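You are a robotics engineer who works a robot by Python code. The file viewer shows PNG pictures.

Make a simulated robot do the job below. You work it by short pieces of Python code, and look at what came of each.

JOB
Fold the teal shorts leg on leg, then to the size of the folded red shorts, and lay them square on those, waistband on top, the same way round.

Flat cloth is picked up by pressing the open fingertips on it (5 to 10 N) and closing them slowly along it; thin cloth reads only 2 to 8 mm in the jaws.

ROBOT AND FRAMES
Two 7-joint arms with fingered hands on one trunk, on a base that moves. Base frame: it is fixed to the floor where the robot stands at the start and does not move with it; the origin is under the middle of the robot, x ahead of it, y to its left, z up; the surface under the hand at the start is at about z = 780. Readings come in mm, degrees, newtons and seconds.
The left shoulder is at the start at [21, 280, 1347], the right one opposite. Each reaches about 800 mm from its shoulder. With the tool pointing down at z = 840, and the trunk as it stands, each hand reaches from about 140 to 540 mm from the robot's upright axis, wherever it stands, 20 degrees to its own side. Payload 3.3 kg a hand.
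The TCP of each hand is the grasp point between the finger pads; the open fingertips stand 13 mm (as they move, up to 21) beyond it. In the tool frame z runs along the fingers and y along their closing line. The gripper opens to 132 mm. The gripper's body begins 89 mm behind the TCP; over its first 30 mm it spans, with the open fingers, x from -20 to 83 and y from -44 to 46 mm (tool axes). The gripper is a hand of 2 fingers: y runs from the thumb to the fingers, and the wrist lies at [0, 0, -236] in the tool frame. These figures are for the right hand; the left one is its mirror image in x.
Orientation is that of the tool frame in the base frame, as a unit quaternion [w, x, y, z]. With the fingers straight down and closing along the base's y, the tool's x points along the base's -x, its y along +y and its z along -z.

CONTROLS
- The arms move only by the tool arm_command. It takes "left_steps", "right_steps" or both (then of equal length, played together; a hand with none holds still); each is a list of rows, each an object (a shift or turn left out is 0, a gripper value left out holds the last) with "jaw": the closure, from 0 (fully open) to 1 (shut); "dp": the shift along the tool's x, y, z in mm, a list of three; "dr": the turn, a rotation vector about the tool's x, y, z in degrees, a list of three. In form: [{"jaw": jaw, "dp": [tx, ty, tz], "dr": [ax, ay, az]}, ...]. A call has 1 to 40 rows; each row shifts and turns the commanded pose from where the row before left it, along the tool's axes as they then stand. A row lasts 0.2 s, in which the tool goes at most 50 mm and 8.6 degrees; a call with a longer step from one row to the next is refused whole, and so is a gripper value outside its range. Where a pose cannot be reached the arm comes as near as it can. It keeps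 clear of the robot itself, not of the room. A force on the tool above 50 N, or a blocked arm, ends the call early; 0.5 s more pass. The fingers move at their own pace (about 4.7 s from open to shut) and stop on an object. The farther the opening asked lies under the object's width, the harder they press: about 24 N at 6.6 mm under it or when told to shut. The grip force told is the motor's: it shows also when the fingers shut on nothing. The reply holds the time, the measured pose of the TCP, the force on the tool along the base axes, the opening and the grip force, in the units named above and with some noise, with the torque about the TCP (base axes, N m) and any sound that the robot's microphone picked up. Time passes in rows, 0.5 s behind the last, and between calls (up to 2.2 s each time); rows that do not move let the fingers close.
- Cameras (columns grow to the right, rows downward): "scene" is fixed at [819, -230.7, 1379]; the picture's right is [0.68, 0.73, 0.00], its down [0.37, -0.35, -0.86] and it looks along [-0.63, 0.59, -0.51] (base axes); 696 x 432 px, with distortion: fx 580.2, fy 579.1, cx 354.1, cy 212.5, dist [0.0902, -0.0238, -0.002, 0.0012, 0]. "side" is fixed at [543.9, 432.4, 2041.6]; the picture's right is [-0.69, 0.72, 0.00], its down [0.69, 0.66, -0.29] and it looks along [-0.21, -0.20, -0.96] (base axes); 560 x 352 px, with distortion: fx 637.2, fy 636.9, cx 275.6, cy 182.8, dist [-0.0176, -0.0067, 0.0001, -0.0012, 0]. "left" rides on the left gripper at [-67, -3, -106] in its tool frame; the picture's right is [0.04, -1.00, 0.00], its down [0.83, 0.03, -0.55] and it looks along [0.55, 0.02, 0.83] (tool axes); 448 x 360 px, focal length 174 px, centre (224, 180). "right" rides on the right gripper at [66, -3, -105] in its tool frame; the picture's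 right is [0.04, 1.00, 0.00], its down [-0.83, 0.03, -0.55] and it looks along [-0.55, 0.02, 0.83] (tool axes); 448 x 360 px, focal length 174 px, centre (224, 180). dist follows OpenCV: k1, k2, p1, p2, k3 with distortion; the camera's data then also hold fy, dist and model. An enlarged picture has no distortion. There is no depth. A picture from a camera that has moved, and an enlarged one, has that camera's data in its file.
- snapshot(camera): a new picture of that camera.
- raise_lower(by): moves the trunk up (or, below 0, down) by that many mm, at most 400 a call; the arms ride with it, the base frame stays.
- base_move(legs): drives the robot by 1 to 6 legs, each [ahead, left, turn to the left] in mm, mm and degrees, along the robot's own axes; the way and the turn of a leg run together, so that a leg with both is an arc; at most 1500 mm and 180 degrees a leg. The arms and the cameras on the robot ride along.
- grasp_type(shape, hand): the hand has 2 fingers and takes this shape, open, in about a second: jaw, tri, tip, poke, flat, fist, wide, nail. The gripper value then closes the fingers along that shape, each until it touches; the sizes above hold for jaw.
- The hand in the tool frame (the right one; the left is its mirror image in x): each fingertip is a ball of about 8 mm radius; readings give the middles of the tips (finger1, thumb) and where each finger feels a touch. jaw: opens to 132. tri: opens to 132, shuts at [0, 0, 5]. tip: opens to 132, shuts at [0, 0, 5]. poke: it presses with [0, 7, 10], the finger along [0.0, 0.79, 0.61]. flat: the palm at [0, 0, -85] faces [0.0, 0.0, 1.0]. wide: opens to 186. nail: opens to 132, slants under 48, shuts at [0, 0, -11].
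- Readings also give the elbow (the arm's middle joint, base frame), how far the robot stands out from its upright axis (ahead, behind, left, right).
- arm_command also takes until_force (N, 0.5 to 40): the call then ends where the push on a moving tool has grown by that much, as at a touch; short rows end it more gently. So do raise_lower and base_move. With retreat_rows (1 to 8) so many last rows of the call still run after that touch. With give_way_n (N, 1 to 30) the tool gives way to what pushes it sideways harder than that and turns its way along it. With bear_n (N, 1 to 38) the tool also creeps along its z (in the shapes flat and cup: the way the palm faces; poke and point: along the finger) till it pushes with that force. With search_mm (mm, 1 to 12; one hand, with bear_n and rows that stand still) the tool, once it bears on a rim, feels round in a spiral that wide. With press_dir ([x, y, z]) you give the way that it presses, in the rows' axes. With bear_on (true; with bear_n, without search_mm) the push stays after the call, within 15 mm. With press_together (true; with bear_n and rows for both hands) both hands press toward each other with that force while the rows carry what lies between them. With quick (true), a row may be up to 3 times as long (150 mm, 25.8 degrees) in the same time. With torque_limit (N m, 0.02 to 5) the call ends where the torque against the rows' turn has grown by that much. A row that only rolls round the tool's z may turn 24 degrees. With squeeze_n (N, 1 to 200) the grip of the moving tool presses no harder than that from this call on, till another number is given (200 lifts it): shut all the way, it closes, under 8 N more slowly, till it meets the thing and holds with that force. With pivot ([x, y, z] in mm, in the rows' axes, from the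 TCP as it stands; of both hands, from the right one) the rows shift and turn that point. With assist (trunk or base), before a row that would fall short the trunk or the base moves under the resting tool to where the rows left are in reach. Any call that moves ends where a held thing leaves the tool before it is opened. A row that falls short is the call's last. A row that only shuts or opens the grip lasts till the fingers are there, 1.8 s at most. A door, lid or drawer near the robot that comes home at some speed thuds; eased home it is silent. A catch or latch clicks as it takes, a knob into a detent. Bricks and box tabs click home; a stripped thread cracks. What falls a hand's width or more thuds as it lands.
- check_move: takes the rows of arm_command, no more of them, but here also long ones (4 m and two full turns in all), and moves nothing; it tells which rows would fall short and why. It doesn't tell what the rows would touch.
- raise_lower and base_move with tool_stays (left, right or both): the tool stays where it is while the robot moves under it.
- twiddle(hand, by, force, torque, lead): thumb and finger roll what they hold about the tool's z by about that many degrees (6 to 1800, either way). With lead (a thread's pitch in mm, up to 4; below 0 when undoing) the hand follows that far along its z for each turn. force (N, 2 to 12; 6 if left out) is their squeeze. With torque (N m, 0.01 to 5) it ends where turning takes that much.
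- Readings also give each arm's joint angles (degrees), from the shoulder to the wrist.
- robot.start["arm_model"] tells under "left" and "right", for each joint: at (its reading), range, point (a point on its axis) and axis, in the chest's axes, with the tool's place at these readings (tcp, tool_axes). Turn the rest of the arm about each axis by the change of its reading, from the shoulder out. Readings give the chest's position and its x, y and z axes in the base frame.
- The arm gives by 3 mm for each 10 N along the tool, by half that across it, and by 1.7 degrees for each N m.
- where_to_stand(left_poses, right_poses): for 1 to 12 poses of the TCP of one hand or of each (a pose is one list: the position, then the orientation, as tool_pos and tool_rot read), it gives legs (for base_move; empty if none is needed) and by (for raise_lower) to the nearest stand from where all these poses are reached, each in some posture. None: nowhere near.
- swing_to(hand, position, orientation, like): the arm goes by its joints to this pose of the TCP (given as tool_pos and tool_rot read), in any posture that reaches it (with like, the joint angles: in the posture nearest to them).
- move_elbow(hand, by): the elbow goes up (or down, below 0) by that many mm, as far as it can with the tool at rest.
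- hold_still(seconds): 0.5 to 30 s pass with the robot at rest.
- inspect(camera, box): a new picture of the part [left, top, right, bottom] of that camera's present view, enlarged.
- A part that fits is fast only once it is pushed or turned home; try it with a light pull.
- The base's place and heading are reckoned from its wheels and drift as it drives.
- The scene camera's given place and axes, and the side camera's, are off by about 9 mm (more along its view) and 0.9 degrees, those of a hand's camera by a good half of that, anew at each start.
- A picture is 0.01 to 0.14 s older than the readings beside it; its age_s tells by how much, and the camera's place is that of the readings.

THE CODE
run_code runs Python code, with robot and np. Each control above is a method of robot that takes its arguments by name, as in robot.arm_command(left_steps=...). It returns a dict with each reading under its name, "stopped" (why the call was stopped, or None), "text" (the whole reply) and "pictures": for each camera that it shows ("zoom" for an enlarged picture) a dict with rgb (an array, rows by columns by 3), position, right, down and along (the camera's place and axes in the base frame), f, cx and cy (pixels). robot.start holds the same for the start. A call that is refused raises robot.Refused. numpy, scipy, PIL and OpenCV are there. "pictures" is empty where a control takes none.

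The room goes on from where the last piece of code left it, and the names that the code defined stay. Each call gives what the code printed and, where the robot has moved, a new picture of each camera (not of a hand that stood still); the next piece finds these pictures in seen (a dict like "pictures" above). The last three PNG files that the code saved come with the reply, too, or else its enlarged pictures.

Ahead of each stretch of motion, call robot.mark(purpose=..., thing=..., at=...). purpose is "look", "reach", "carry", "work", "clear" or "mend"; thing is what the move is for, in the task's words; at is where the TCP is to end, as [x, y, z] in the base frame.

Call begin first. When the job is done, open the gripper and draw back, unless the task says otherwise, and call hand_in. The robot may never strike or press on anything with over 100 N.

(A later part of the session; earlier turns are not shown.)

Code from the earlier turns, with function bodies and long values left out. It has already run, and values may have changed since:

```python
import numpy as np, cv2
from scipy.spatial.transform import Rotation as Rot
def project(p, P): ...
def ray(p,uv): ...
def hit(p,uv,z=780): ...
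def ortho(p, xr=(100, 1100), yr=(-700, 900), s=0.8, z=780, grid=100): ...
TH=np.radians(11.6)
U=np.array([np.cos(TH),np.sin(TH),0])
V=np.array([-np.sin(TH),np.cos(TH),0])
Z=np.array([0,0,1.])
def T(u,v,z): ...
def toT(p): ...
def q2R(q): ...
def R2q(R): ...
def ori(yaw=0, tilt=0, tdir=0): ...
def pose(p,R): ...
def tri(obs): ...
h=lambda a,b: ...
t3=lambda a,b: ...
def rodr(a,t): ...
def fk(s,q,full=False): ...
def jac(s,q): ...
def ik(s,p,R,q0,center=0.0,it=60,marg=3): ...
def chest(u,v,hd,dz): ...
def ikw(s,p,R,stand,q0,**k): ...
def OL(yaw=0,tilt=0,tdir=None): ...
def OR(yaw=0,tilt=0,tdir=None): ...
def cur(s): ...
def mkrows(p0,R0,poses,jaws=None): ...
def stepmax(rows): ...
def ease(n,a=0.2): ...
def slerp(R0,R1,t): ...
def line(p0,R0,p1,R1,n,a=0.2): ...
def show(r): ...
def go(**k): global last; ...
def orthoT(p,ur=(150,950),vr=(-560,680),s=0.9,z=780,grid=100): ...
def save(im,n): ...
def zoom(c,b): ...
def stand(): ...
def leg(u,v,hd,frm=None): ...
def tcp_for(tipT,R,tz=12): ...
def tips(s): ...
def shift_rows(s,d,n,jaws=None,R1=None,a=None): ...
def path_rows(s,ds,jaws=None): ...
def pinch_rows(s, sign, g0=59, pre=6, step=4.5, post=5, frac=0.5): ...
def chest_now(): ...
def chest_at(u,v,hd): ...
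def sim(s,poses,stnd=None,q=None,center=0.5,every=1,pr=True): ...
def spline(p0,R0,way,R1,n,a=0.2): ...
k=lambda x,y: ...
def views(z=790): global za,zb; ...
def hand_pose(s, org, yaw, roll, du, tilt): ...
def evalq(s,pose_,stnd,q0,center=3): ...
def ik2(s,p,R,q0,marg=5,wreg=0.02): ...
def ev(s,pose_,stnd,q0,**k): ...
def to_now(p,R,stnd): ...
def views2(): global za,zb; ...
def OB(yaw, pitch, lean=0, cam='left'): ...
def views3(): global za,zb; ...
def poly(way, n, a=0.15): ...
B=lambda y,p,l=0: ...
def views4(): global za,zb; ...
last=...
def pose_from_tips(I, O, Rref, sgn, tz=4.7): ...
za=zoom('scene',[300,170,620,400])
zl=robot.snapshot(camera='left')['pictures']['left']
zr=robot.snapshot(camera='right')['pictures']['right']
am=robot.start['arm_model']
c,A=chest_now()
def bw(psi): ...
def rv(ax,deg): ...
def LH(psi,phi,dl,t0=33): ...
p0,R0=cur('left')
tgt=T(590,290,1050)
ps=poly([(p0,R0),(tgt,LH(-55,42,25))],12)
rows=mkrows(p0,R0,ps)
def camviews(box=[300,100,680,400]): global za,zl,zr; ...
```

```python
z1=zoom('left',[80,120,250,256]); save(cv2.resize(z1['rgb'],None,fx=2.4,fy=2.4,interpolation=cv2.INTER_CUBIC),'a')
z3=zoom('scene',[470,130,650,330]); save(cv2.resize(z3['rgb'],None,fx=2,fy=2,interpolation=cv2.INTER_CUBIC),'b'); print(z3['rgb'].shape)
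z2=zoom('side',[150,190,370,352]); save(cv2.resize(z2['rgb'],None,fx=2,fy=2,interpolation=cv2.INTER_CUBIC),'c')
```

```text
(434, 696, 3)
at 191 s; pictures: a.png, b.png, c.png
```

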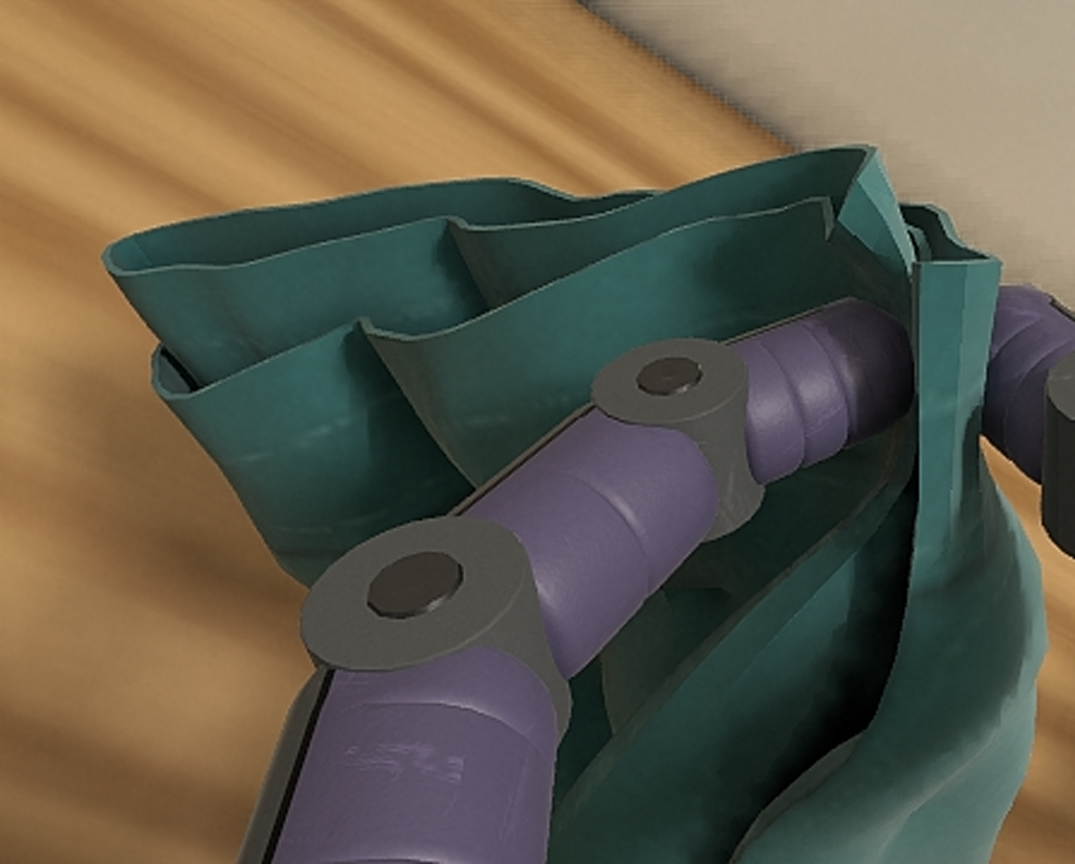

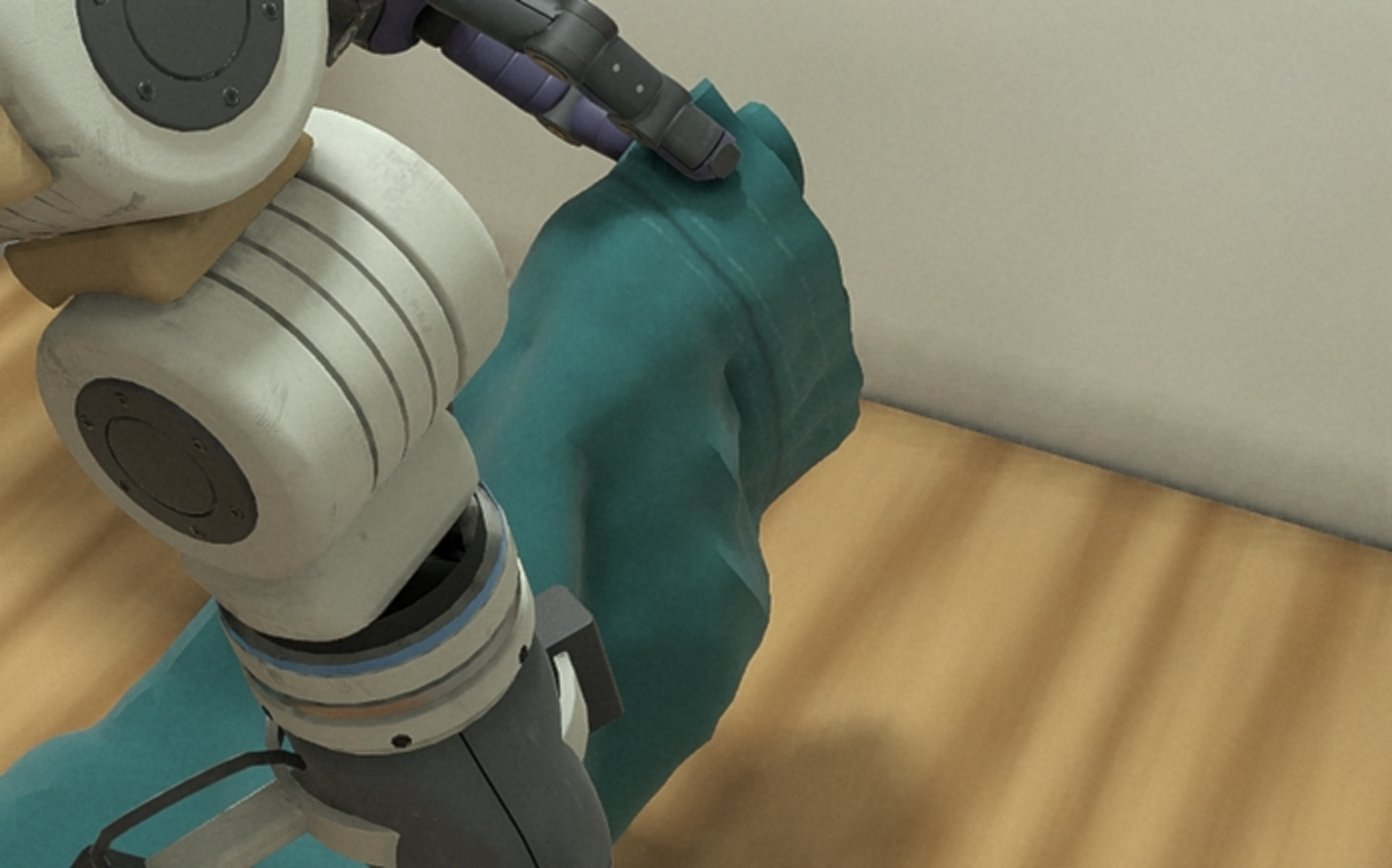

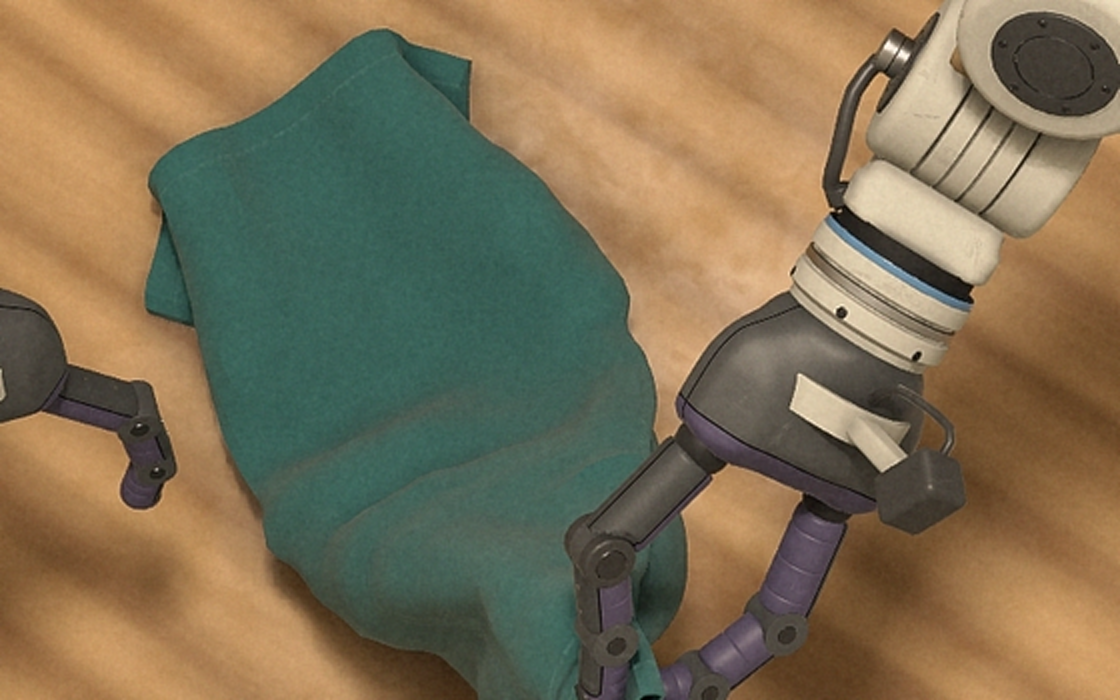

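```python
pL,RL=cur('left')
def along_ray(p,uv,ds):
    r=ray(p,uv); r/=np.linalg.norm(r); return [np.asarray(p['position'])+r*d for d in ds]
for nm,uv in [('B end',(105,260)),('A end',(160,385)),('kinkB',(450,218)),('kinkA',(360,320)),('top mid',(520,180)),('corner',(870,148)),('A end low',(290,575))]:
    uv=np.array(uv)/2.4
    print(nm)
    for X in along_ray(z1,uv,[140,180,200,220,240,260]):
        print('   ',toT(X).round(),'d',round(np.linalg.norm(X-pL)),'scene px',(project(z3,X)*2).round())
print('tcp in scene',(project(z3,pL)*2).round())
```

```text
B end
    [ 574.  365. 1015.] d 84 scene px [758. 189.]
    [592. 374. 981.] d 108 scene px [805. 288.]
    [602. 379. 963.] d 124 scene px [828. 336.]
    [611. 383. 946.] d 140 scene px [850. 383.]
    [620. 388. 929.] d 158 scene px [872. 430.]
    [629. 393. 912.] d 176 scene px [894. 475.]
A end
    [ 567.  355. 1009.] d 79 scene px [723. 211.]
    [583. 361. 973.] d 104 scene px [760. 316.]
    [592. 364. 955.] d 120 scene px [778. 367.]
    [600. 368. 937.] d 136 scene px [796. 417.]
    [608. 371. 919.] d 154 scene px [814. 466.]
    [616. 374. 901.] d 172 scene px [831. 515.]
kinkB
    [ 594.  340. 1024.] d 56 scene px [802. 210.]
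    [618. 342. 992.] d 82 scene px [863. 321.]
    [630. 343. 976.] d 99 scene px [893. 375.]
    [642. 344. 960.] d 117 scene px [923. 429.]
    [654. 345. 944.] d 135 scene px [953. 483.]
    [667. 346. 928.] d 154 scene px [983. 536.]
kinkA
    [ 581.  342. 1015.] d 62 scene px [758. 221.]
    [602. 345. 981.] d 88 scene px [807. 332.]
    [612. 346. 964.] d 104 scene px [830. 386.]
    [623. 348. 947.] d 122 scene px [854. 440.]
    [633. 349. 930.] d 140 scene px [877. 494.]
    [643. 350. 913.] d 158 scene px [900. 546.]
top mid
    [ 600.  336. 1029.] d 51 scene px [821. 207.]
    [626. 337. 998.] d 78 scene px [889. 317.]
    [639. 337. 983.] d 95 scene px [922. 372.]
    [652. 337. 968.] d 113 scene px [956. 427.]
    [665. 338. 953.] d 131 scene px [989. 482.]
    [678. 338. 937.] d 150 scene px [1022.  536.]
corner
    [ 616.  303. 1050.] d 29 scene px [856. 198.]
    [ 647.  295. 1025.] d 62 scene px [939. 314.]
    [ 662.  290. 1013.] d 81 scene px [982. 373.]
    [ 677.  286. 1001.] d 100 scene px [1025.  433.]
    [693. 282. 989.] d 120 scene px [1068.  494.]
    [708. 277. 977.] d 139 scene px [1112.  556.]
A end low
    [ 556.  335. 1003.] d 72 scene px [664. 244.]
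    [570. 335. 965.] d 97 scene px [686. 358.]
    [576. 335. 946.] d 113 scene px [697. 414.]
    [583. 335. 928.] d 130 scene px [708. 469.]
    [590. 335. 909.] d 148 scene px [718. 524.]
    [597. 335. 890.] d 166 scene px [729. 577.]
tcp in scene [751. 190.]
at 191 s; pictures: none, as the robot has not moved
```

```python
p0,R0=cur('left')
for psi,phi,dl,pos in [(-100,45,35,(540,170,1310)),(-120,30,35,(540,170,1310)),(-80,70,40,(540,170,1310)),(-130,20,35,(540,200,1310))]:
    print(psi,phi,dl, 'dir',toT(LH(psi,phi,dl)[:,2]).round(2))
    ps=poly([(p0,R0),(T(*pos),LH(psi,phi,dl))],14)
    q=sim('left',ps,every=7)
p0,R0=cur('right')
for R1 in [OR(70,80),OR(85,80),B(-15,80)]:
    ps=poly([(p0,R0),(T(560,-30,1200),R1)],24)
    q=sim('right',ps,every=8)
sc=seen['scene']; sd=seen['side']
for X in [T(540,170,1310),T(560,150,1180),T(560,150,1000)]:
    print(project(sc,X).round(),project(sd,X).round())
```

```text
-100 45 35 dir [ 0.67 -0.72 -0.17]
  left 0 [ 588.  287. 1058.] [ 129.   25. -100.  120.  -64.  -40.  -62.] err 0 0 elb [ 259.  496. 1219.] wr [ 366.  299. 1136.]
  left 7 [ 561.  221. 1201.] [130.  35. -82. 111. -48. -14. -96.] err 0 0 elb [ 221.  538. 1219.] wr [ 358.  329. 1256.]
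  left 13 [ 540.  170. 1310.] [ 133.   29.  -74.   89.  -42.   12. -113.] err 0 0 elb [ 228.  513. 1238.] wr [ 381.  340. 1351.]
-120 30 35 dir [ 0.54 -0.79 -0.28]
  left 0 [ 588.  287. 1058.] [ 129.   25. -100.  120.  -64.  -40.  -63.] err 0 0 elb [ 258.  498. 1219.] wr [ 366.  300. 1136.]
  left 7 [ 561.  221. 1201.] [ 130.   36.  -82.  107.  -45.   -5. -109.] err 0 0 elb [ 218.  542. 1215.] wr [ 371.  345. 1266.]
  left 13 [ 540.  170. 1310.] [ 137.   25.  -80.   73.  -42.   32. -132.] err 0 0 elb [ 230.  491. 1255.] wr [ 413.  358. 1377.]
-80 70 40 dir [ 0.73 -0.67  0.13]
  left 0 [ 588.  287. 1058.] [ 129.   25. -100.  121.  -64.  -41.  -62.] err 0 0 elb [ 259.  496. 1219.] wr [ 365.  299. 1134.]
  left 7 [ 561.  221. 1201.] [125.  37. -82. 119. -41. -29. -91.] err 0 0 elb [ 227.  549. 1196.] wr [ 349.  324. 1219.]
  left 13 [ 540.  170. 1310.] [ 120.   35.  -71.  107.  -27.  -14. -105.] err 0 0 elb [ 242.  542. 1186.] wr [ 368.  329. 1279.]
-130 20 35 dir [ 0.5  -0.8  -0.33]
  left 0 [ 588.  288. 1058.] [ 129.   25. -100.  120.  -64.  -40.  -64.] err 0 0 elb [ 258.  499. 1218.] wr [ 366.  301. 1136.]
  left 7 [ 561.  238. 1201.] [ 130.   39.  -83.  106.  -44.   -1. -117.] err 0 0 elb [ 210.  552. 1211.] wr [ 374.  365. 1269.]
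  left 13 [ 540.  200. 1310.] [ 140.   25.  -86.   66.  -43.   43. -144.] err 0 0 elb [ 221.  489. 1264.] wr [ 421.  388. 1389.]
  right 0 [657.  49. 929.] [ 124.   20. -111.   77.  -62.   22.   27.] err 0 0 elb [ 453. -211. 1197.] wr [ 602.  -28. 1146.]
  right 8 [ 623.   21. 1024.] [ 125.   28. -102.   58.  -75.   52.   54.] err 0 0 elb [ 449. -248. 1197.] wr [ 644. -129. 1205.]
  right 16 [ 586.   -9. 1127.] [104.  55. -57.  89. -66.  40. 133.] err 0 0 elb [ 422. -372. 1111.] wr [ 581. -229. 1213.]
  right 23 [ 560.  -30. 1200.] [ 85.  61. -31.  98. -58.  32. 167.] err 33 17 elb [ 404. -398. 1064.] wr [ 550. -271. 1213.]
  right 0 [657.  49. 929.] [ 125.   20. -112.   77.  -62.   23.   27.] err 0 0 elb [ 453. -210. 1197.] wr [ 602.  -27. 1146.]
  right 8 [ 623.   21. 1024.] [ 130.   14. -126.   44.  -73.   74.   45.] err 0 0 elb [ 443. -187. 1217.] wr [ 661. -113. 1215.]
  right 16 [ 586.   -9. 1127.] [119.  43. -79.  63. -79.  60. 108.] err 0 0 elb [ 437. -320. 1167.] wr [ 629. -219. 1225.]
  right 23 [ 560.  -30. 1200.] [ 90.  50. -20.  90. -81.  32. 169.] err 5 2 elb [ 434. -360. 1078.] wr [ 551. -264. 1241.]
  right 0 [657.  49. 929.] [ 125.   21. -111.   79.  -61.   20.   26.] err 0 0 elb [ 453. -216. 1197.] wr [ 597.  -29. 1144.]
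  right 8 [ 623.   21. 1024.] [127.  46. -96. 101. -57.  16.  23.] err 0 0 elb [ 421. -335. 1183.] wr [ 548. -125. 1194.]
  right 16 [ 586.   -9. 1127.] [124.  64. -81. 110. -49.  23.  19.] err 0 0 elb [ 379. -407. 1143.] wr [ 513. -210. 1226.]
  right 23 [ 560.  -30. 1200.] [117.  72. -70. 111. -38.  29.  18.] err 0 0 elb [ 357. -432. 1118.] wr [ 500. -255. 1241.]
[518. -50.] [208. 245.]
[508. 100.] [197. 268.]
[487. 251.] [210. 285.]
at 191 s; pictures: none, as the robot has not moved
```

```python
pl,Rl=cur('left'); pr,Rr=cur('right')
tl=T(545,170,1310); tr=T(575,-30,1130)
robot.mark(purpose='mend',thing='waistband of the teal shorts',at=[float(x) for x in tl])
n=16
rl=mkrows(pl,Rl,poly([(pl,Rl),(tl,LH(-110,38,35))],n))
rr=mkrows(pr,Rr,poly([(pr,Rr),(tr,B(-22,78))],n))
ck=robot.check_move(left_steps=rl,right_steps=rr)['text']; print(ck[:300])
if ck.count('every row is in reach')>=1 and 'short' not in ck:
    go(left_steps=rl,right_steps=rr)
    camviews([330,0,696,400])
```

```text
every row is in reach
left fingertips at the last pose, as now bent (base frame): [[503.0, 278.0, 1307.0], [495.0, 265.0, 1316.0]]
right fingertips at the last pose, as now bent (base frame): [[526.0, 99.0, 1129.0], [614.0, 82.0, 1129.0]]
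stopped None t 194.7
left T [ 543.4  170.2 1310.6] F [0.6, 0.0, -2.0] gap 8.7 gf 24.6 q [137.1, 28.0, -82.3, 81.8, -36.2, 23.5, -119.4] elbowT [ 220.  506. 1252.]
right T [ 575.2  -31.5 1130.1] F [-0.4, -0.1, -0.3] gap 77.1 gf 0.3 q [124.8, 78.5, -90.9, 122.0, -28.8, 17.7, 17.3] elbowT [ 330. -447. 1109.]
stand [84.2 69. ] 13.8 chest z 1066.8 out [500.0, 280.0, 460.0, 620.0]
at 195 s; pictures: scene, right, left, side, a.png, c.png
```

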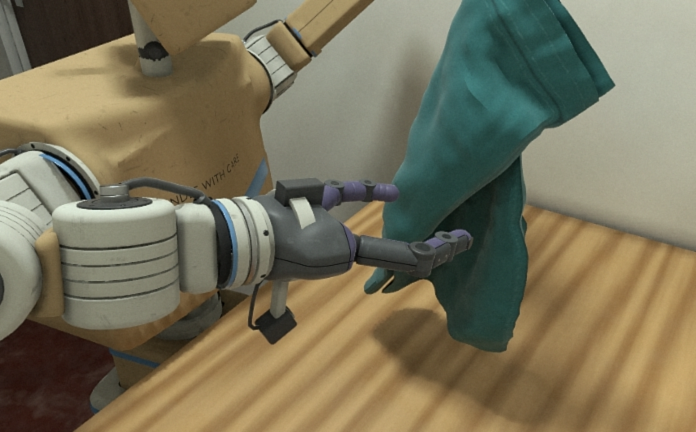

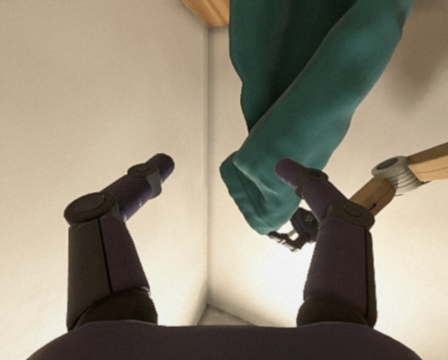

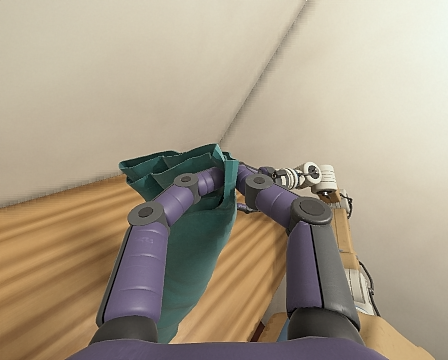

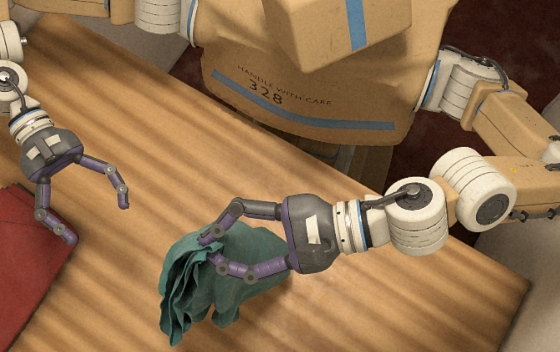

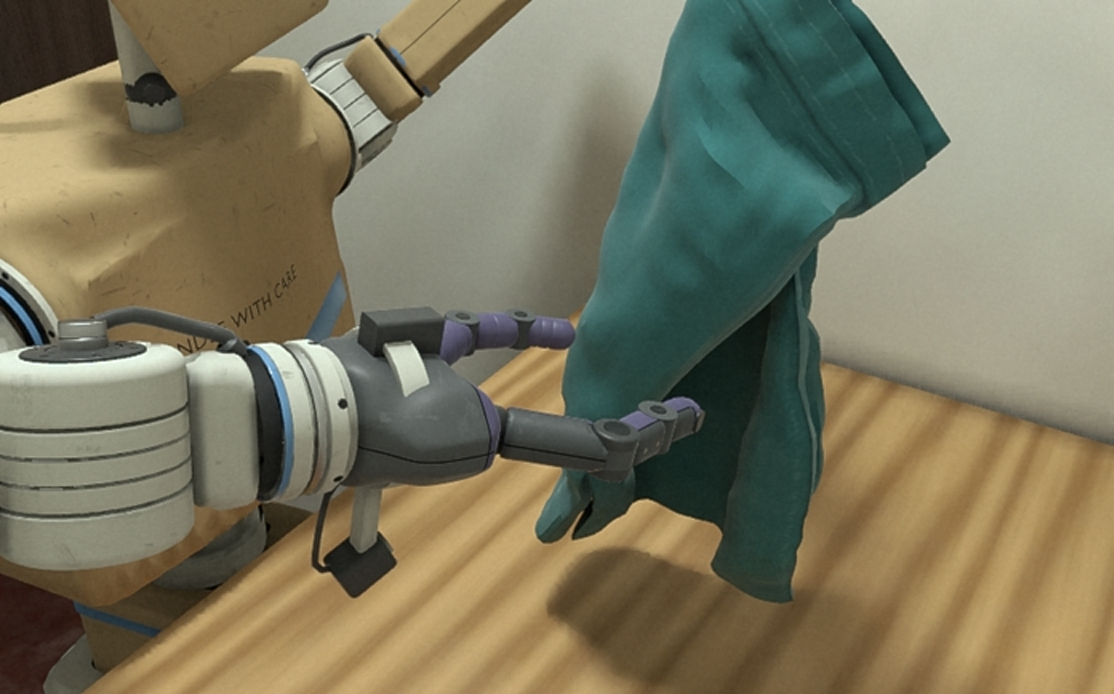

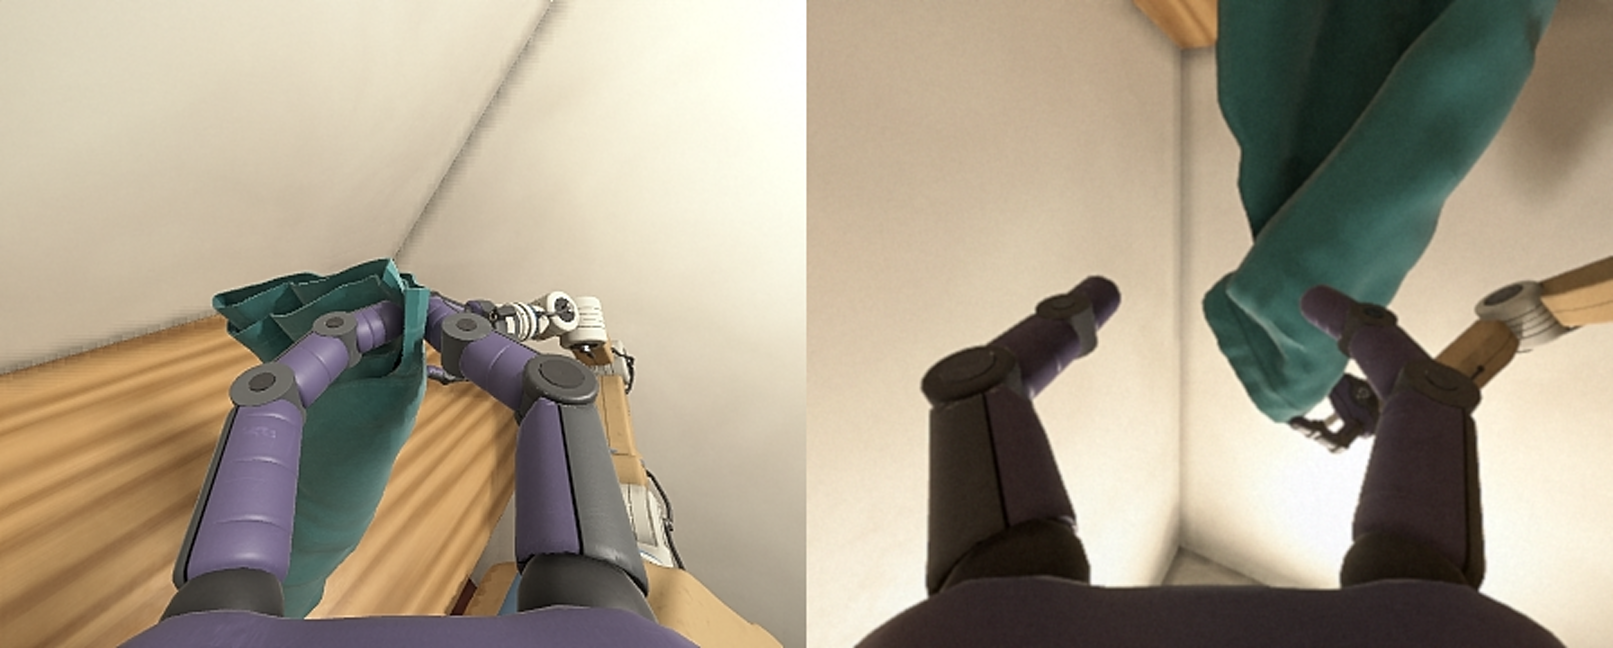

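```python
zs=zoom('scene',[440,0,660,150]); save(cv2.resize(zs['rgb'],None,fx=1.5,fy=1.5,interpolation=cv2.INTER_CUBIC),'a')
zd=zoom('side',[130,210,330,352]); save(cv2.resize(zd['rgb'],None,fx=2,fy=2,interpolation=cv2.INTER_CUBIC),'b')
z1=zoom('left',[100,120,260,248]); save(cv2.resize(z1['rgb'],None,fx=2.4,fy=2.4,interpolation=cv2.INTER_CUBIC),'c')
```

```text
at 198 s; pictures: a.png, b.png, c.png
```

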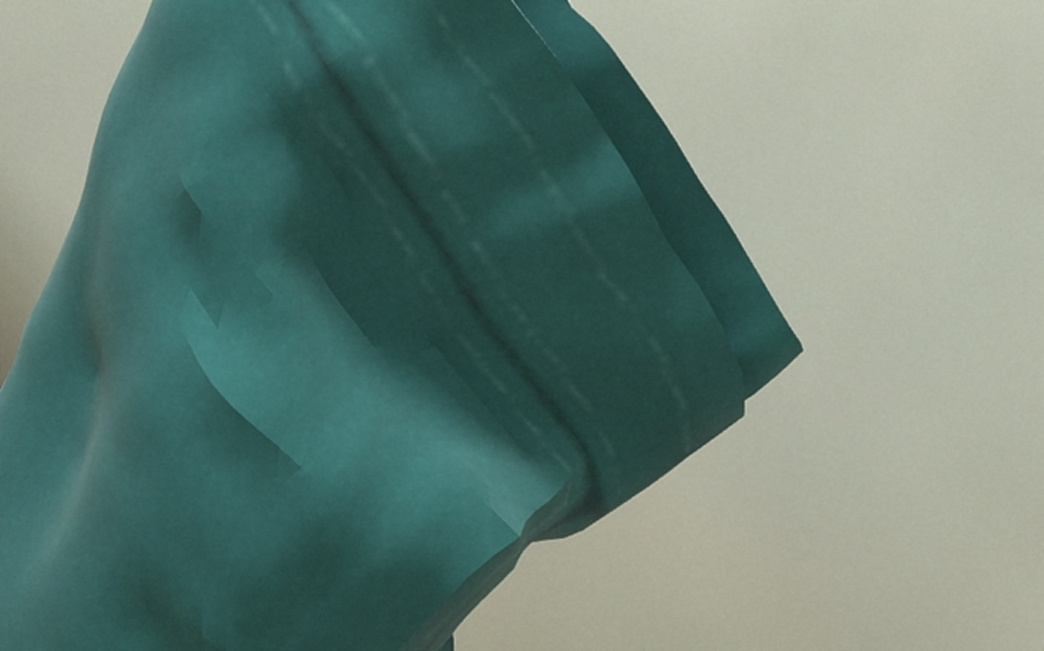

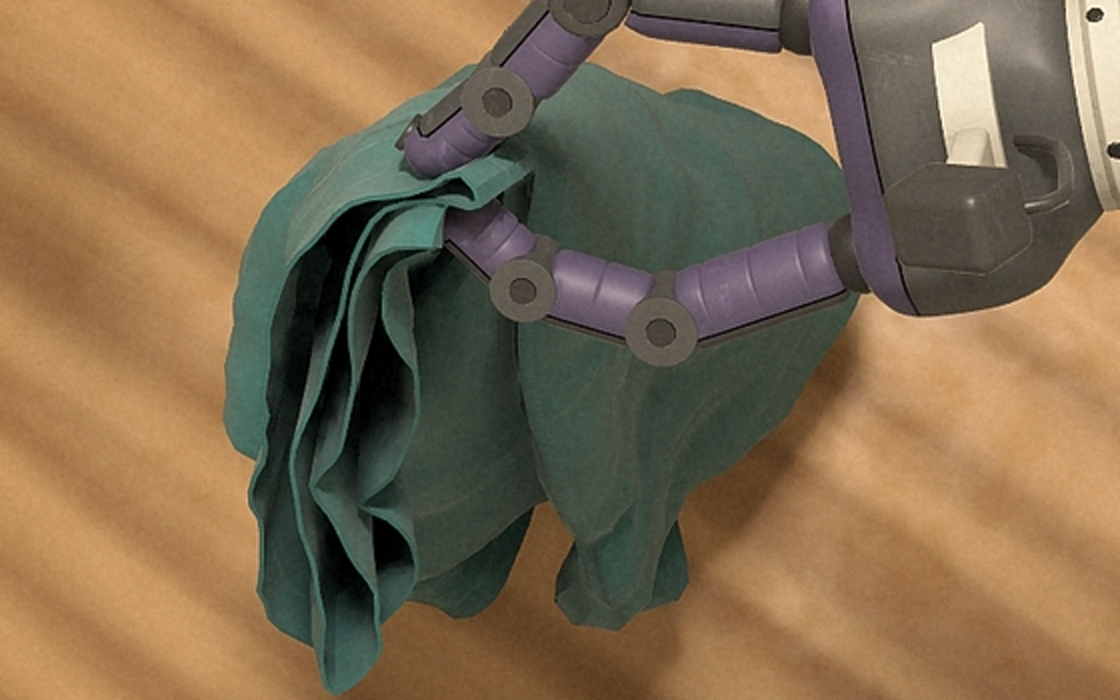

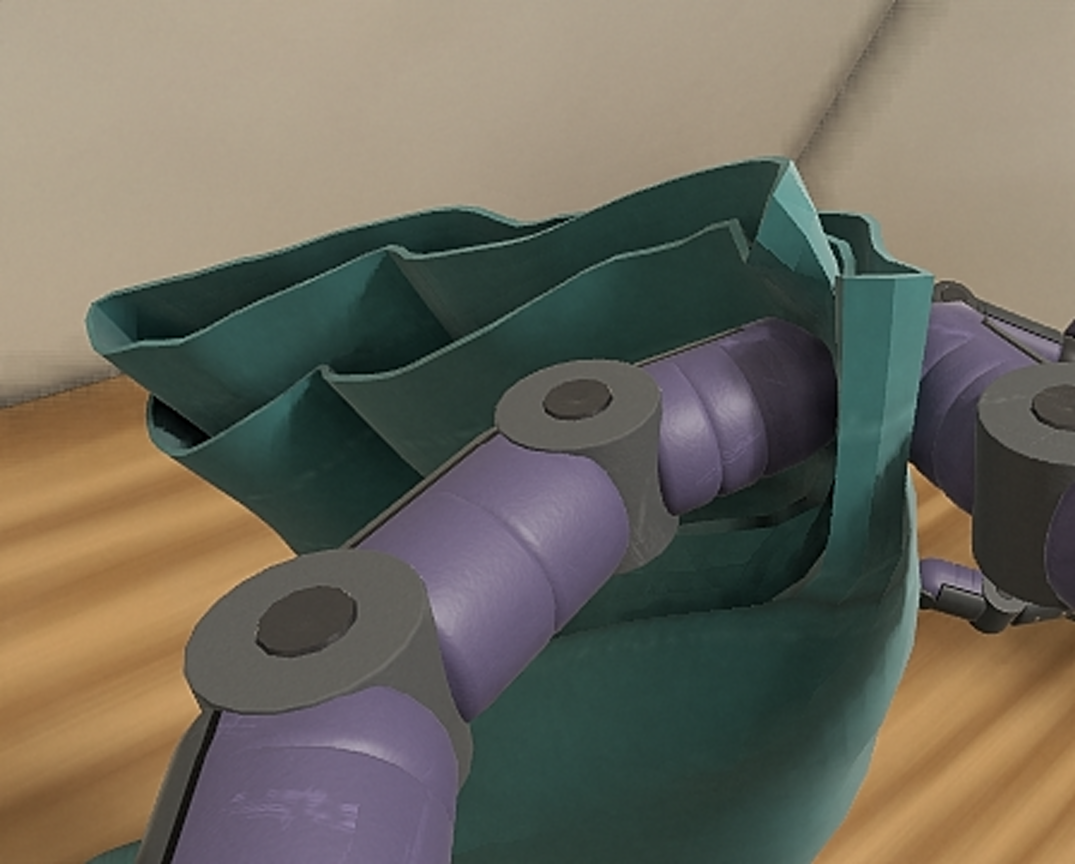

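```python
a=np.array
X,e=tri([(zs,a([803,350])/1.5),(zd,a([335,688])/2),(z1,a([90,322])/2.4)]); print('B corner',toT(X).round(),e)
X,e=tri([(zd,a([335,688])/2),(z1,a([90,322])/2.4)]); print('B corner sd+left',toT(X).round(),e)
X,e=tri([(zd,a([362,508])/2),(z1,a([325,372])/2.4)]); print('A kink',toT(X).round(),e)
X,e=tri([(zd,a([312,487])/2),(z1,a([393,250])/2.4)]); print('B kink',toT(X).round(),e)
X,e=tri([(zs,a([744,405])/1.5),(z1,a([150,420])/2.4)]); print('A corner',toT(X).round(),e,(project(zd,X)*2).round())
pL,RL=cur('left'); print('tcp in side',(project(zd,pL)*2).round(), [ (project(zd,T(*t))*2).round() for t in tips('left')])
# scene points on the outer face, on the plane through the band
for uv in [(744,405),(585,525),(600,490),(640,190),(515,0),(430,215),(690,450)]:
    r=ray(zs,a(uv)/1.5); o=a(zs['position'])
    print(uv,[toT(o+r*((vv-o@V)/(r@V))).round() for vv in (150,175)])
```

```text
B corner [ 650.  195. 1204.] [7.3 8.9 4.3]
B corner sd+left [ 655.  194. 1202.] [5.7 5.7]
A kink [ 613.  180. 1233.] [5.6 5.6]
B kink [ 615.  171. 1256.] [4.9 4.9]
A corner [ 636.  186. 1192.] [1. 1.] [341. 590.]
tcp in side [442. 182.] [array([437., 207.]), array([411., 140.])]
(744, 405) [array([ 643.,  150., 1203.]), array([ 637.,  175., 1195.])]
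(585, 525) [array([ 615.,  150., 1170.]), array([ 609.,  175., 1160.])]
(600, 490) [array([ 617.,  150., 1179.]), array([ 611.,  175., 1169.])]
(640, 190) [array([ 614.,  150., 1243.]), array([ 607.,  175., 1236.])]
(515, 0) [array([ 582.,  150., 1276.]), array([ 574.,  175., 1272.])]
(430, 215) [array([ 571.,  150., 1231.]), array([ 562.,  175., 1224.])]
(690, 450) [array([ 634.,  150., 1191.]), array([ 628.,  175., 1182.])]
at 198 s; pictures: none, as the robot has not moved
```

```python
print(robot.start['chest position'],robot.start['chest axes'],robot.start['robot x, y, heading'])
c_lo,A_lo=chest_at(0,0,-np.degrees(TH)); print(c_lo.round(1),A_lo.round(3))
c_hi=np.array(robot.start['chest position'],float); A_hi=np.array(robot.start['chest axes'],float).T
def chest_h(u,v,hd,z):
    t=(z-c_lo[2])/(c_hi[2]-c_lo[2]); c=c_lo+(c_hi-c_lo)*t; A=slerp(A_lo,A_hi,np.clip(t,0,1))
    Rz=Rot.from_euler('z',hd+np.degrees(TH),degrees=True).as_matrix()
    return T(u,v,0)+Rz@c,Rz@A
def sim2(s,poses,st,q,every=1,pr=True,center=0.5):
    c,A=chest_h(*st); worst=0; out=[]
    for i,(p,R) in enumerate(poses):
        q,e,er,pts=ik(s,A.T@(p-c),A.T@R,q,center=center,it=24); worst=max(worst,e+3*er)
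        out.append((q.copy(),np.array([toT(c+A@x) for x in pts])))
        if pr and (i%every==0 or i==len(poses)-1): print(' ',s,i,toT(p).round(),q.round(),'err',round(e),round(er),'elb',toT(c+A@pts[3]).round(),'wr',toT(c+A@pts[5]).round())
    return q,worst,out
def RH(psi,lean,th):
    # right hand: flat pinch over the band's top edge; closing line along w, camera on the +b side
    b,w=bw(psi); return rv(b,th)@OR(psi,lean)
def LP(yaw,tilt,roll=0):
    # left hand pointing along yaw, tilt from straight down, camera on top, rolled about its fingers
    return OL(yaw,tilt)@Rot.from_euler('z',roll,degrees=True).as_matrix()
pL,RL=cur('left'); print('left now z',toT(RL[:,2]).round(2),'y',toT(RL[:,1]).round(2),'x',toT(RL[:,0]).round(2))
print(Rot.from_matrix(OL(-50,78).T@RL).as_rotvec(degrees=True).round())
print(toT(RH(0,30,30)[:,2]).round(2))
```

```text
[4.9, 2.9, 1346.1] [[1.0, 0.0, -0.0062], [0.0, 1.0, -0.0022], [0.0062, 0.0022, 1.0]] [1.2, -1.4, 0.2]
[  24.5   -1.  1066.8] [[ 0.997 -0.002  0.081]
 [ 0.002  1.    -0.001]
 [-0.081  0.001  0.997]]
left now z [ 0.6  -0.77 -0.22] y [ 0.61  0.62 -0.5 ] x [-0.52 -0.17 -0.84]
[  2.   1. -30.]
[ 0.5   0.43 -0.75]
at 198 s; pictures: none, as the robot has not moved
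```

```python
qL0=np.array(last['left_joint angles']); qR0=np.array([125,20,-110,80,-60,20,100.])
def foldposes(psi,Fu,v_hem,lyaw=-60,ws=(0,230,-40),zs_=(1290,1070,870),ths=(15,20,40),tl=(75,70,55),lean=25):
    b,w=bw(psi); F=T(Fu,v_hem,0)
    Rp=[(F-25*b+w*ww+Z*z,RH(psi,lean,th)) for ww,z,th in zip(ws,zs_,ths)]
    Lp=[(F-172*b+w*ww+Z*z,LP(psi+lyaw,t,0)) for ww,z,t in zip(ws,zs_,tl)]
    return Lp,Rp
for psi,Fu,vh,st in [(0,560,-60,(-40,40,0,1250)),(0,560,-60,(0,0,10,1250)),(-15,560,-60,(-40,20,5,1250))]:
    print('psi',psi,Fu,vh,st)
    Lp,Rp=foldposes(psi,Fu,vh)
    for s,P,q in (('left',Lp,qL0),('right',Rp,qR0)):
        for _ in range(3): q,_w,_o=sim2(s,P[:1],st,q,pr=False)
        ps=[P[0]]+line(*P[0],*P[1],6)+line(*P[1],*P[2],6)
        sim2(s,ps,st,q,every=6)
```

```text
psi 0 560 -60 (-40, 40, 0, 1250)
  left 0 [ 388.  -60. 1290.] [ 120.   21.  -93.  113.  -26.  -20. -144.] err 0 0 elb [ 237.  399. 1381.] wr [ 274.  138. 1351.]
  left 6 [ 388.  170. 1070.] [ 101.   62.  -99.  131.  -26.   -9. -167.] err 46 11 elb [ 145.  564. 1273.] wr [ 269.  335. 1228.]
  left 12 [ 388. -100.  870.] [  83.   -7. -135.   80.    6.  -25. -163.] err 0 0 elb [ 268.  264. 1189.] wr [ 291.   68. 1006.]
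  right 0 [ 535.  -60. 1290.] [ 123.   -7. -144.    5.  -78.   84.  169.] err 56 42 elb [ 246. -192. 1379.] wr [ 451. -229. 1464.]
  right 6 [ 535.  170. 1070.] [ 59. -20. -32.  61. -31. -70. 169.] err 28 15 elb [ 227. -128. 1127.] wr [ 389.   59. 1215.]
  right 12 [ 535. -100.  870.] [ 41.  -2.  22.  53. -62. -58. 144.] err 0 0 elb [ 194. -241. 1043.] wr [ 435. -238. 1034.]
psi 0 560 -60 (0, 0, 10, 1250)
  left 0 [ 388.  -60. 1290.] [ 118.   20.  -90.  116.  -23.  -16. -146.] err 0 0 elb [ 215.  396. 1378.] wr [ 274.  138. 1351.]
  left 6 [ 388.  170. 1070.] [ 106.   55.  -95.  133.  -37.   -7. -160.] err 55 18 elb [ 122.  530. 1295.] wr [ 253.  309. 1256.]
  left 12 [ 388. -100.  870.] [  86.  -12. -140.   85.   11.  -24. -165.] err 0 0 elb [ 265.  252. 1200.] wr [ 291.   68. 1006.]
  right 0 [ 535.  -60. 1290.] [ 123.    4. -144.   10.  -74.   89.  164.] err 81 55 elb [ 334. -230. 1382.] wr [ 551. -256. 1453.]
  right 6 [ 535.  170. 1070.] [  89.   -6.   46.    9.  -74. -102.  164.] err 148 35 elb [ 362. -209. 1255.] wr [ 562. -106. 1299.]
  right 12 [ 535. -100.  870.] [ 34. -20.  56.  83. -80. -81. 142.] err 3 1 elb [ 224. -168. 1021.] wr [ 436. -235. 1033.]
psi -15 560 -60 (-40, 20, 5, 1250)
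  left 0 [ 394.  -15. 1290.] [ 113.   29.  -94.  102.  -14.   13. -163.] err 0 0 elb [ 202.  439. 1346.] wr [ 335.  205. 1351.]
  left 6 [ 453.  207. 1070.] [  97.   38. -135.   67.   34.   52. -168.] err 10 5 elb [ 191.  483. 1252.] wr [ 422.  431. 1141.]
  left 12 [384. -54. 870.] [  88.   -2. -135.   77.    4.    1. -168.] err 12 8 elb [ 253.  294. 1212.] wr [ 337.  112. 1031.]
  right 0 [ 536.  -54. 1290.] [116.  -2.  13.   5. -81. -90. 169.] err 29 28 elb [ 264. -235. 1396.] wr [ 444. -143. 1489.]
  right 6 [ 595.  169. 1070.] [ 87.  -2.  39.  13. -81. -90. 169.] err 209 37 elb [ 304. -243. 1246.] wr [ 512. -177. 1287.]
  right 12 [525. -92. 870.] [ 24.  -5.  13.  83. -50. -61. 160.] err 0 0 elb [ 147. -226.  993.] wr [ 393. -199. 1034.]
at 198 s; pictures: none, as the robot has not moved
```

```python
import time,itertools
FLIP=Rot.from_euler('z',180,degrees=True).as_matrix()
def RHc(psi,lean,th): return RH(psi,lean,th)@FLIP   # camera on the -b side when pointing down
def RHd(psi,lean,th): return RH(psi,lean,th)
def feas(s,p,R,st,seeds,marg=6):
    c,A=chest_h(*st); best=(1e9,None,None)
    for q0 in seeds:
        q,e,pts=ik2(s,A.T@(p-c),A.T@R,np.array(q0,float),marg=marg)
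        if e<best[0]: best=(e,q,pts)
        if e<3: break
    return best
seedR=[[125,40,-100,90,-50,20,20],[110,20,-100,60,-60,40,-40]]
seedR2=[[125,40,-100,90,-50,20,140]]
t0=time.time()
for psi in (-45,-60,-75):
  b,w=bw(psi)
  for lean in (-40,-20,0,20):
    for zc in (1200,1300):
      st=(0,0,0,zc); res=[]
      for (ue,ve) in [(380,-150),(380,-250),(450,-150),(450,-250)]:
        E=T(ue,ve,0); es=[]
        for ww,z,th in [(40,1290,35),(265,1070,45),(0,870,40)]:
            e1=feas('right',E+w*ww+Z*z,RHc(psi,lean,th),st,seedR)[0]
            es.append(round(e1))
        res.append(es)
      print(psi,lean,zc,res)
print(time.time()-t0)
```

```text
-45 -40 1200 [[0, 2, 0], [0, 0, 0], [0, 47, 0], [0, 39, 0]]
-45 -40 1300 [[0, 13, 0], [0, 5, 0], [0, 58, 0], [0, 49, 0]]
-45 -20 1200 [[0, 0, 0], [0, 0, 0], [0, 7, 0], [0, 0, 0]]
-45 -20 1300 [[0, 0, 0], [0, 0, 0], [0, 15, 0], [0, 3, 0]]
-45 0 1200 [[0, 0, 0], [0, 0, 0], [0, 0, 0], [0, 0, 0]]
-45 0 1300 [[0, 0, 0], [0, 0, 0], [0, 0, 0], [0, 0, 0]]
-45 20 1200 [[0, 0, 6], [0, 0, 5], [0, 0, 0], [0, 0, 0]]
-45 20 1300 [[0, 0, 0], [0, 0, 0], [0, 0, 0], [0, 0, 0]]
-60 -40 1200 [[0, 0, 0], [0, 0, 0], [0, 36, 0], [0, 34, 0]]
-60 -40 1300 [[0, 1, 0], [0, 0, 0], [0, 48, 0], [0, 44, 0]]
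-60 -20 1200 [[0, 0, 0], [0, 0, 0], [0, 2, 0], [0, 0, 0]]
-60 -20 1300 [[0, 0, 0], [0, 0, 0], [0, 10, 0], [0, 2, 0]]
-60 0 1200 [[0, 0, 0], [0, 0, 0], [0, 0, 0], [0, 0, 0]]
-60 0 1300 [[0, 0, 0], [0, 0, 0], [0, 0, 0], [0, 0, 0]]
-60 20 1200 [[1, 0, 0], [16, 0, 8], [0, 0, 0], [0, 0, 0]]
-60 20 1300 [[1, 0, 0], [0, 0, 0], [0, 0, 0], [0, 0, 0]]
-75 -40 1200 [[0, 0, 0], [0, 0, 0], [0, 19, 0], [0, 22, 0]]
-75 -40 1300 [[0, 0, 0], [0, 0, 0], [0, 31, 0], [0, 33, 0]]
-75 -20 1200 [[0, 0, 0], [0, 0, 0], [0, 0, 0], [0, 0, 0]]
-75 -20 1300 [[0, 0, 0], [0, 0, 0], [0, 1, 0], [0, 0, 0]]
-75 0 1200 [[0, 0, 14], [0, 0, 3], [0, 0, 0], [0, 0, 0]]
-75 0 1300 [[3, 0, 0], [0, 0, 0], [0, 0, 0], [0, 0, 0]]
-75 20 1200 [[20, 0, 9], [33, 0, 0], [0, 0, 0], [0, 0, 0]]
-75 20 1300 [[22, 0, 0], [8, 0, 0], [0, 4, 0], [0, 0, 0]]
2.39569091796875
at 198 s; pictures: none, as the robot has not moved
```

```python
seedL=[[130,25,-90,100,-40,0,-120],[90,10,-120,80,0,0,-150]]
for psi in (-40,-50,-60):
  b,w=bw(psi)
  for lyaw in (0,-25,-50):
    for zc in (1200,1300):
      st=(0,0,0,zc); res=[]
      for (ue,ve) in [(440,-100),(440,-180),(480,-140)]:
        E=T(ue,ve,0)-150*b; es=[]
        for ww,z,tl_ in [(40,1290,75),(265,1070,70),(0,870,55)]:
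            e1,q,pts=feas('left',E+w*ww+Z*z,LP(psi+lyaw,tl_,-15),st,seedL)
            es.append(round(e1))
        res.append(es)
      print(psi,lyaw,zc,res,q.round())
```

```text
-40 0 1200 [[15, 0, 0], [0, 0, 0], [0, 0, 0]] [  90.    2. -130.  119.  -10.  -68. -128.]
-40 0 1300 [[50, 16, 19], [8, 6, 0], [7, 0, 0]] [  70.    2. -141.   99.   27.  -59. -162.]
-40 -25 1200 [[0, 0, 13], [0, 0, 0], [0, 0, 0]] [  91.   16. -134.  114.   11.  -32. -166.]
-40 -25 1300 [[10, 12, 32], [0, 6, 8], [0, 0, 11]] [  77.    9. -141.   95.   18.  -25. -166.]
-40 -50 1200 [[0, 0, 33], [0, 0, 6], [0, 0, 14]] [  99.   11. -141.   98.   13.    6. -166.]
-40 -50 1300 [[0, 0, 54], [0, 0, 28], [0, 0, 33]] [  80.    6. -141.   74.   14.   15. -166.]
-50 0 1200 [[0, 0, 9], [0, 0, 0], [0, 0, 0]] [  83.   20. -125.  118.    6.  -49. -164.]
-50 0 1300 [[26, 0, 24], [0, 0, 2], [0, 0, 2]] [  73.    9. -141.   98.   25.  -41. -166.]
-50 -25 1200 [[0, 0, 22], [0, 0, 0], [0, 0, 4]] [  97.   17. -141.  107.   14.  -12. -166.]
-50 -25 1300 [[0, 0, 42], [0, 0, 17], [0, 0, 21]] [  80.   11. -141.   86.   15.   -5. -166.]
-50 -50 1200 [[0, 6, 48], [0, 0, 19], [0, 27, 26]] [  97.   10. -141.   82.   14.   29. -166.]
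-50 -50 1300 [[0, 24, 50], [0, 15, 41], [0, 43, 30]] [  63.    1. -141.   32.   31.   53. -166.]
-60 0 1200 [[0, 0, 12], [0, 0, 0], [0, 0, 0]] [  90.   23. -131.  112.    9.  -29. -166.]
-60 0 1300 [[0, 0, 28], [0, 0, 6], [0, 0, 7]] [  77.   13. -141.   92.   20.  -22. -166.]
-60 -25 1200 [[0, 0, 33], [0, 0, 7], [0, 18, 13]] [  98.   17. -141.   94.   13.    9. -166.]
-60 -25 1300 [[0, 13, 52], [0, 7, 27], [0, 34, 28]] [  77.   10. -141.   68.   18.   21. -166.]
-60 -50 1200 [[0, 59, 49], [0, 53, 28], [0, 80, 24]] [  85.    6. -141.   52.   26.   58. -166.]
-60 -50 1300 [[0, 74, 20], [0, 68, 19], [0, 95, 3]] [  58.   -6. -141.    8.   35.   70. -164.]
at 198 s; pictures: none, as the robot has not moved
```

```python
pL,RL=cur('left'); Grel=T(605,178,1197)-pL
st=(20,30,15,1200)
RZ=lambda d: Rot.from_euler('z',d,degrees=True).as_matrix()
qLs=np.array(last['left_joint angles'])
for rot in (-35,-50,-65):
  for tcp in [(400,90),(420,50),(440,120)]:
    pl=T(*tcp,1305); Rl=RZ(rot)@RL
    eL,qL,ptsL=feas('left',pl,Rl,st,[qLs])
    G=pl+RZ(rot)@Grel; py=17+rot; out=[]
    for lean,mis in [(-55,0),(-55,-20),(-45,-20)]:
        Rr=RHc(py+mis,lean,10); e,q,pts=feas('right',G,Rr,st,seedR); e2,q2,_=feas('right',G-90*Rr[:,2],Rr,st,[q])
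        out.append((round(e),round(e2)))
    print(rot,tcp,'L',round(eL),qL.round(),'R',out,q.round())
```

```text
-35 (400, 90) L 0 [ 112.   30.  -83.   88.  -19.   46. -139.] R [(14, 61), (0, 7), (0, 0)] [ 129.    8. -125.   49.  -64.   91.  109.]
-35 (420, 50) L 0 [ 112.   21.  -83.   82.  -18.   44. -139.] R [(22, 71), (0, 18), (0, 8)] [ 130.   11. -134.   49.  -57.   97.  109.]
-35 (440, 120) L 0 [ 112.   26.  -86.   74.  -19.   57. -143.] R [(41, 86), (0, 31), (0, 22)] [ 121.   -0. -134.   28.  -32.  102.  134.]
-50 (400, 90) L 0 [ 112.   19.  -87.   67.  -17.   70. -145.] R [(0, 15), (0, 0), (0, 0)] [119.  28. -85.  72. -78.  53. 128.]
-50 (420, 50) L 0 [ 112.   10.  -88.   58.  -15.   71. -144.] R [(0, 28), (0, 0), (0, 0)] [125.  30. -97.  68. -78.  62. 119.]
-50 (440, 120) L 0 [ 112.   12.  -93.   47.  -11.   84. -144.] R [(1, 39), (0, 0), (0, 0)] [ 124.   11. -107.   44.  -78.   71.  113.]
-65 (400, 90) L 0 [ 111.    2.  -91.   36.   -6.   99. -143.] R [(0, 0), (0, 0), (0, 0)] [115.  40. -74.  96. -70.  37. 158.]
-65 (420, 50) L 6 [ 109.  -14.  -91.   12.   -0.  107. -137.] R [(0, 0), (0, 0), (0, 0)] [116.  44. -76.  92. -75.  42. 149.]
-65 (440, 120) L 18 [ 109.   -4.  -92.   17.   -0.  109. -139.] R [(0, 0), (0, 0), (0, 0)] [113.  29. -73.  77. -78.  36. 145.]
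at 198 s; pictures: none, as the robot has not moved
```

```python
psi=-30; b,w=bw(psi); E=T(500,-5,0)
pl=T(410,80,1305); Rl=RZ(-50)@RL; G=pl+RZ(-50)@Grel
for nm,Fn in (('c',RHc),('d',RHd)):
    print(nm)
    Rr=Fn(-33-18,-55,10)
    e,q,_=feas('right',G-90*Rr[:,2],Rr,st,[[120,30,-90,70,-70,60,120 if nm=='c' else -60]])
    keys=[(G-90*Rr[:,2],Rr),(G,Rr),(E+40*w+1290*Z,Fn(psi,-10,25)),(E+265*w+1070*Z,Fn(psi,-5,40)),(E+870*Z,Fn(psi,-5,40))]
    ps=[keys[0]]
    for k0,k1 in zip(keys[:-1],keys[1:]): ps+=line(*k0,*k1,6)
    sim2('right',ps,st,q,every=6)
E2=E-150*b
keys=[(pl,Rl),(E2+40*w+1290*Z,LP(psi-20,80,-20)),(E2+265*w+1070*Z,LP(psi-15,75,-20)),(E2+870*Z,LP(psi-15,60,-20))]
e,q,_=feas('left',pl,Rl,st,[qLs]); ps=[keys[0]]
for k0,k1 in zip(keys[:-1],keys[1:]): ps+=line(*k0,*k1,6)
_=sim2('left',ps,st,q,every=6)
```

```text
c
  right 0 [ 495.  -25. 1242.] [ 133.   26. -128.   53.  -47.   96.  128.] err 0 0 elb [ 362. -280. 1362.] wr [ 599. -190. 1376.]
  right 6 [ 456.   38. 1191.] [120.  31. -99.  71. -60.  68. 130.] err 0 0 elb [ 384. -295. 1318.] wr [ 559. -127. 1325.]
  right 12 [ 520.   30. 1290.] [ 150.    4. -140.   50.  -49.   81.  112.] err 0 0 elb [ 293. -191. 1434.] wr [ 506.  -76. 1501.]
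  right 18 [ 632.  224. 1070.] [ 107.  -16. -133.   19.  -28.   48.  121.] err 0 0 elb [ 358.  -67. 1251.] wr [ 575.   83. 1250.]
  right 24 [500.  -5. 870.] [ 68.  49. -80. 109. -45. -17.  89.] err 0 0 elb [ 364. -379. 1118.] wr [ 442. -146. 1050.]
d
  right 0 [ 495.  -25. 1242.] [ 133.   26. -128.   54.  -46.   95.  -51.] err 0 0 elb [ 362. -282. 1361.] wr [ 598. -190. 1376.]
  right 6 [ 456.   38. 1191.] [ 121.   32. -102.   73.  -52.   69.  -44.] err 0 0 elb [ 381. -302. 1321.] wr [ 559. -127. 1325.]
  right 12 [ 520.   30. 1290.] [ 151.    5. -140.   53.  -42.   80.  -62.] err 0 0 elb [ 291. -199. 1437.] wr [ 506.  -76. 1501.]
  right 18 [ 632.  224. 1070.] [ 108.  -15. -134.   22.  -26.   47.  -57.] err 0 0 elb [ 360.  -73. 1256.] wr [ 575.   83. 1250.]
  right 24 [500.  -5. 870.] [  83.   49. -101.  110.  -33.  -14.  -86.] err 0 0 elb [ 377. -375. 1159.] wr [ 442. -146. 1050.]
  left 0 [ 410.   80. 1305.] [ 112.   16.  -88.   63.  -14.   72. -144.] err 0 0 elb [ 226.  427. 1299.] wr [ 458.  306. 1357.]
  left 6 [ 390.  105. 1290.] [ 120.   41.  -82.  128.  -28.  -12. -123.] err 0 0 elb [ 135.  525. 1315.] wr [ 241.  283. 1331.]
  left 12 [ 503.  299. 1070.] [  87.   55.  -94.  101.   -9.   13. -169.] err 0 0 elb [ 100.  572. 1180.] wr [ 341.  461. 1131.]
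  left 18 [370.  70. 870.] [  87.   11. -142.  117.   30.  -43. -169.] err 0 0 elb [ 243.  419. 1152.] wr [225. 215. 988.]
at 198 s; pictures: none, as the robot has not moved
```

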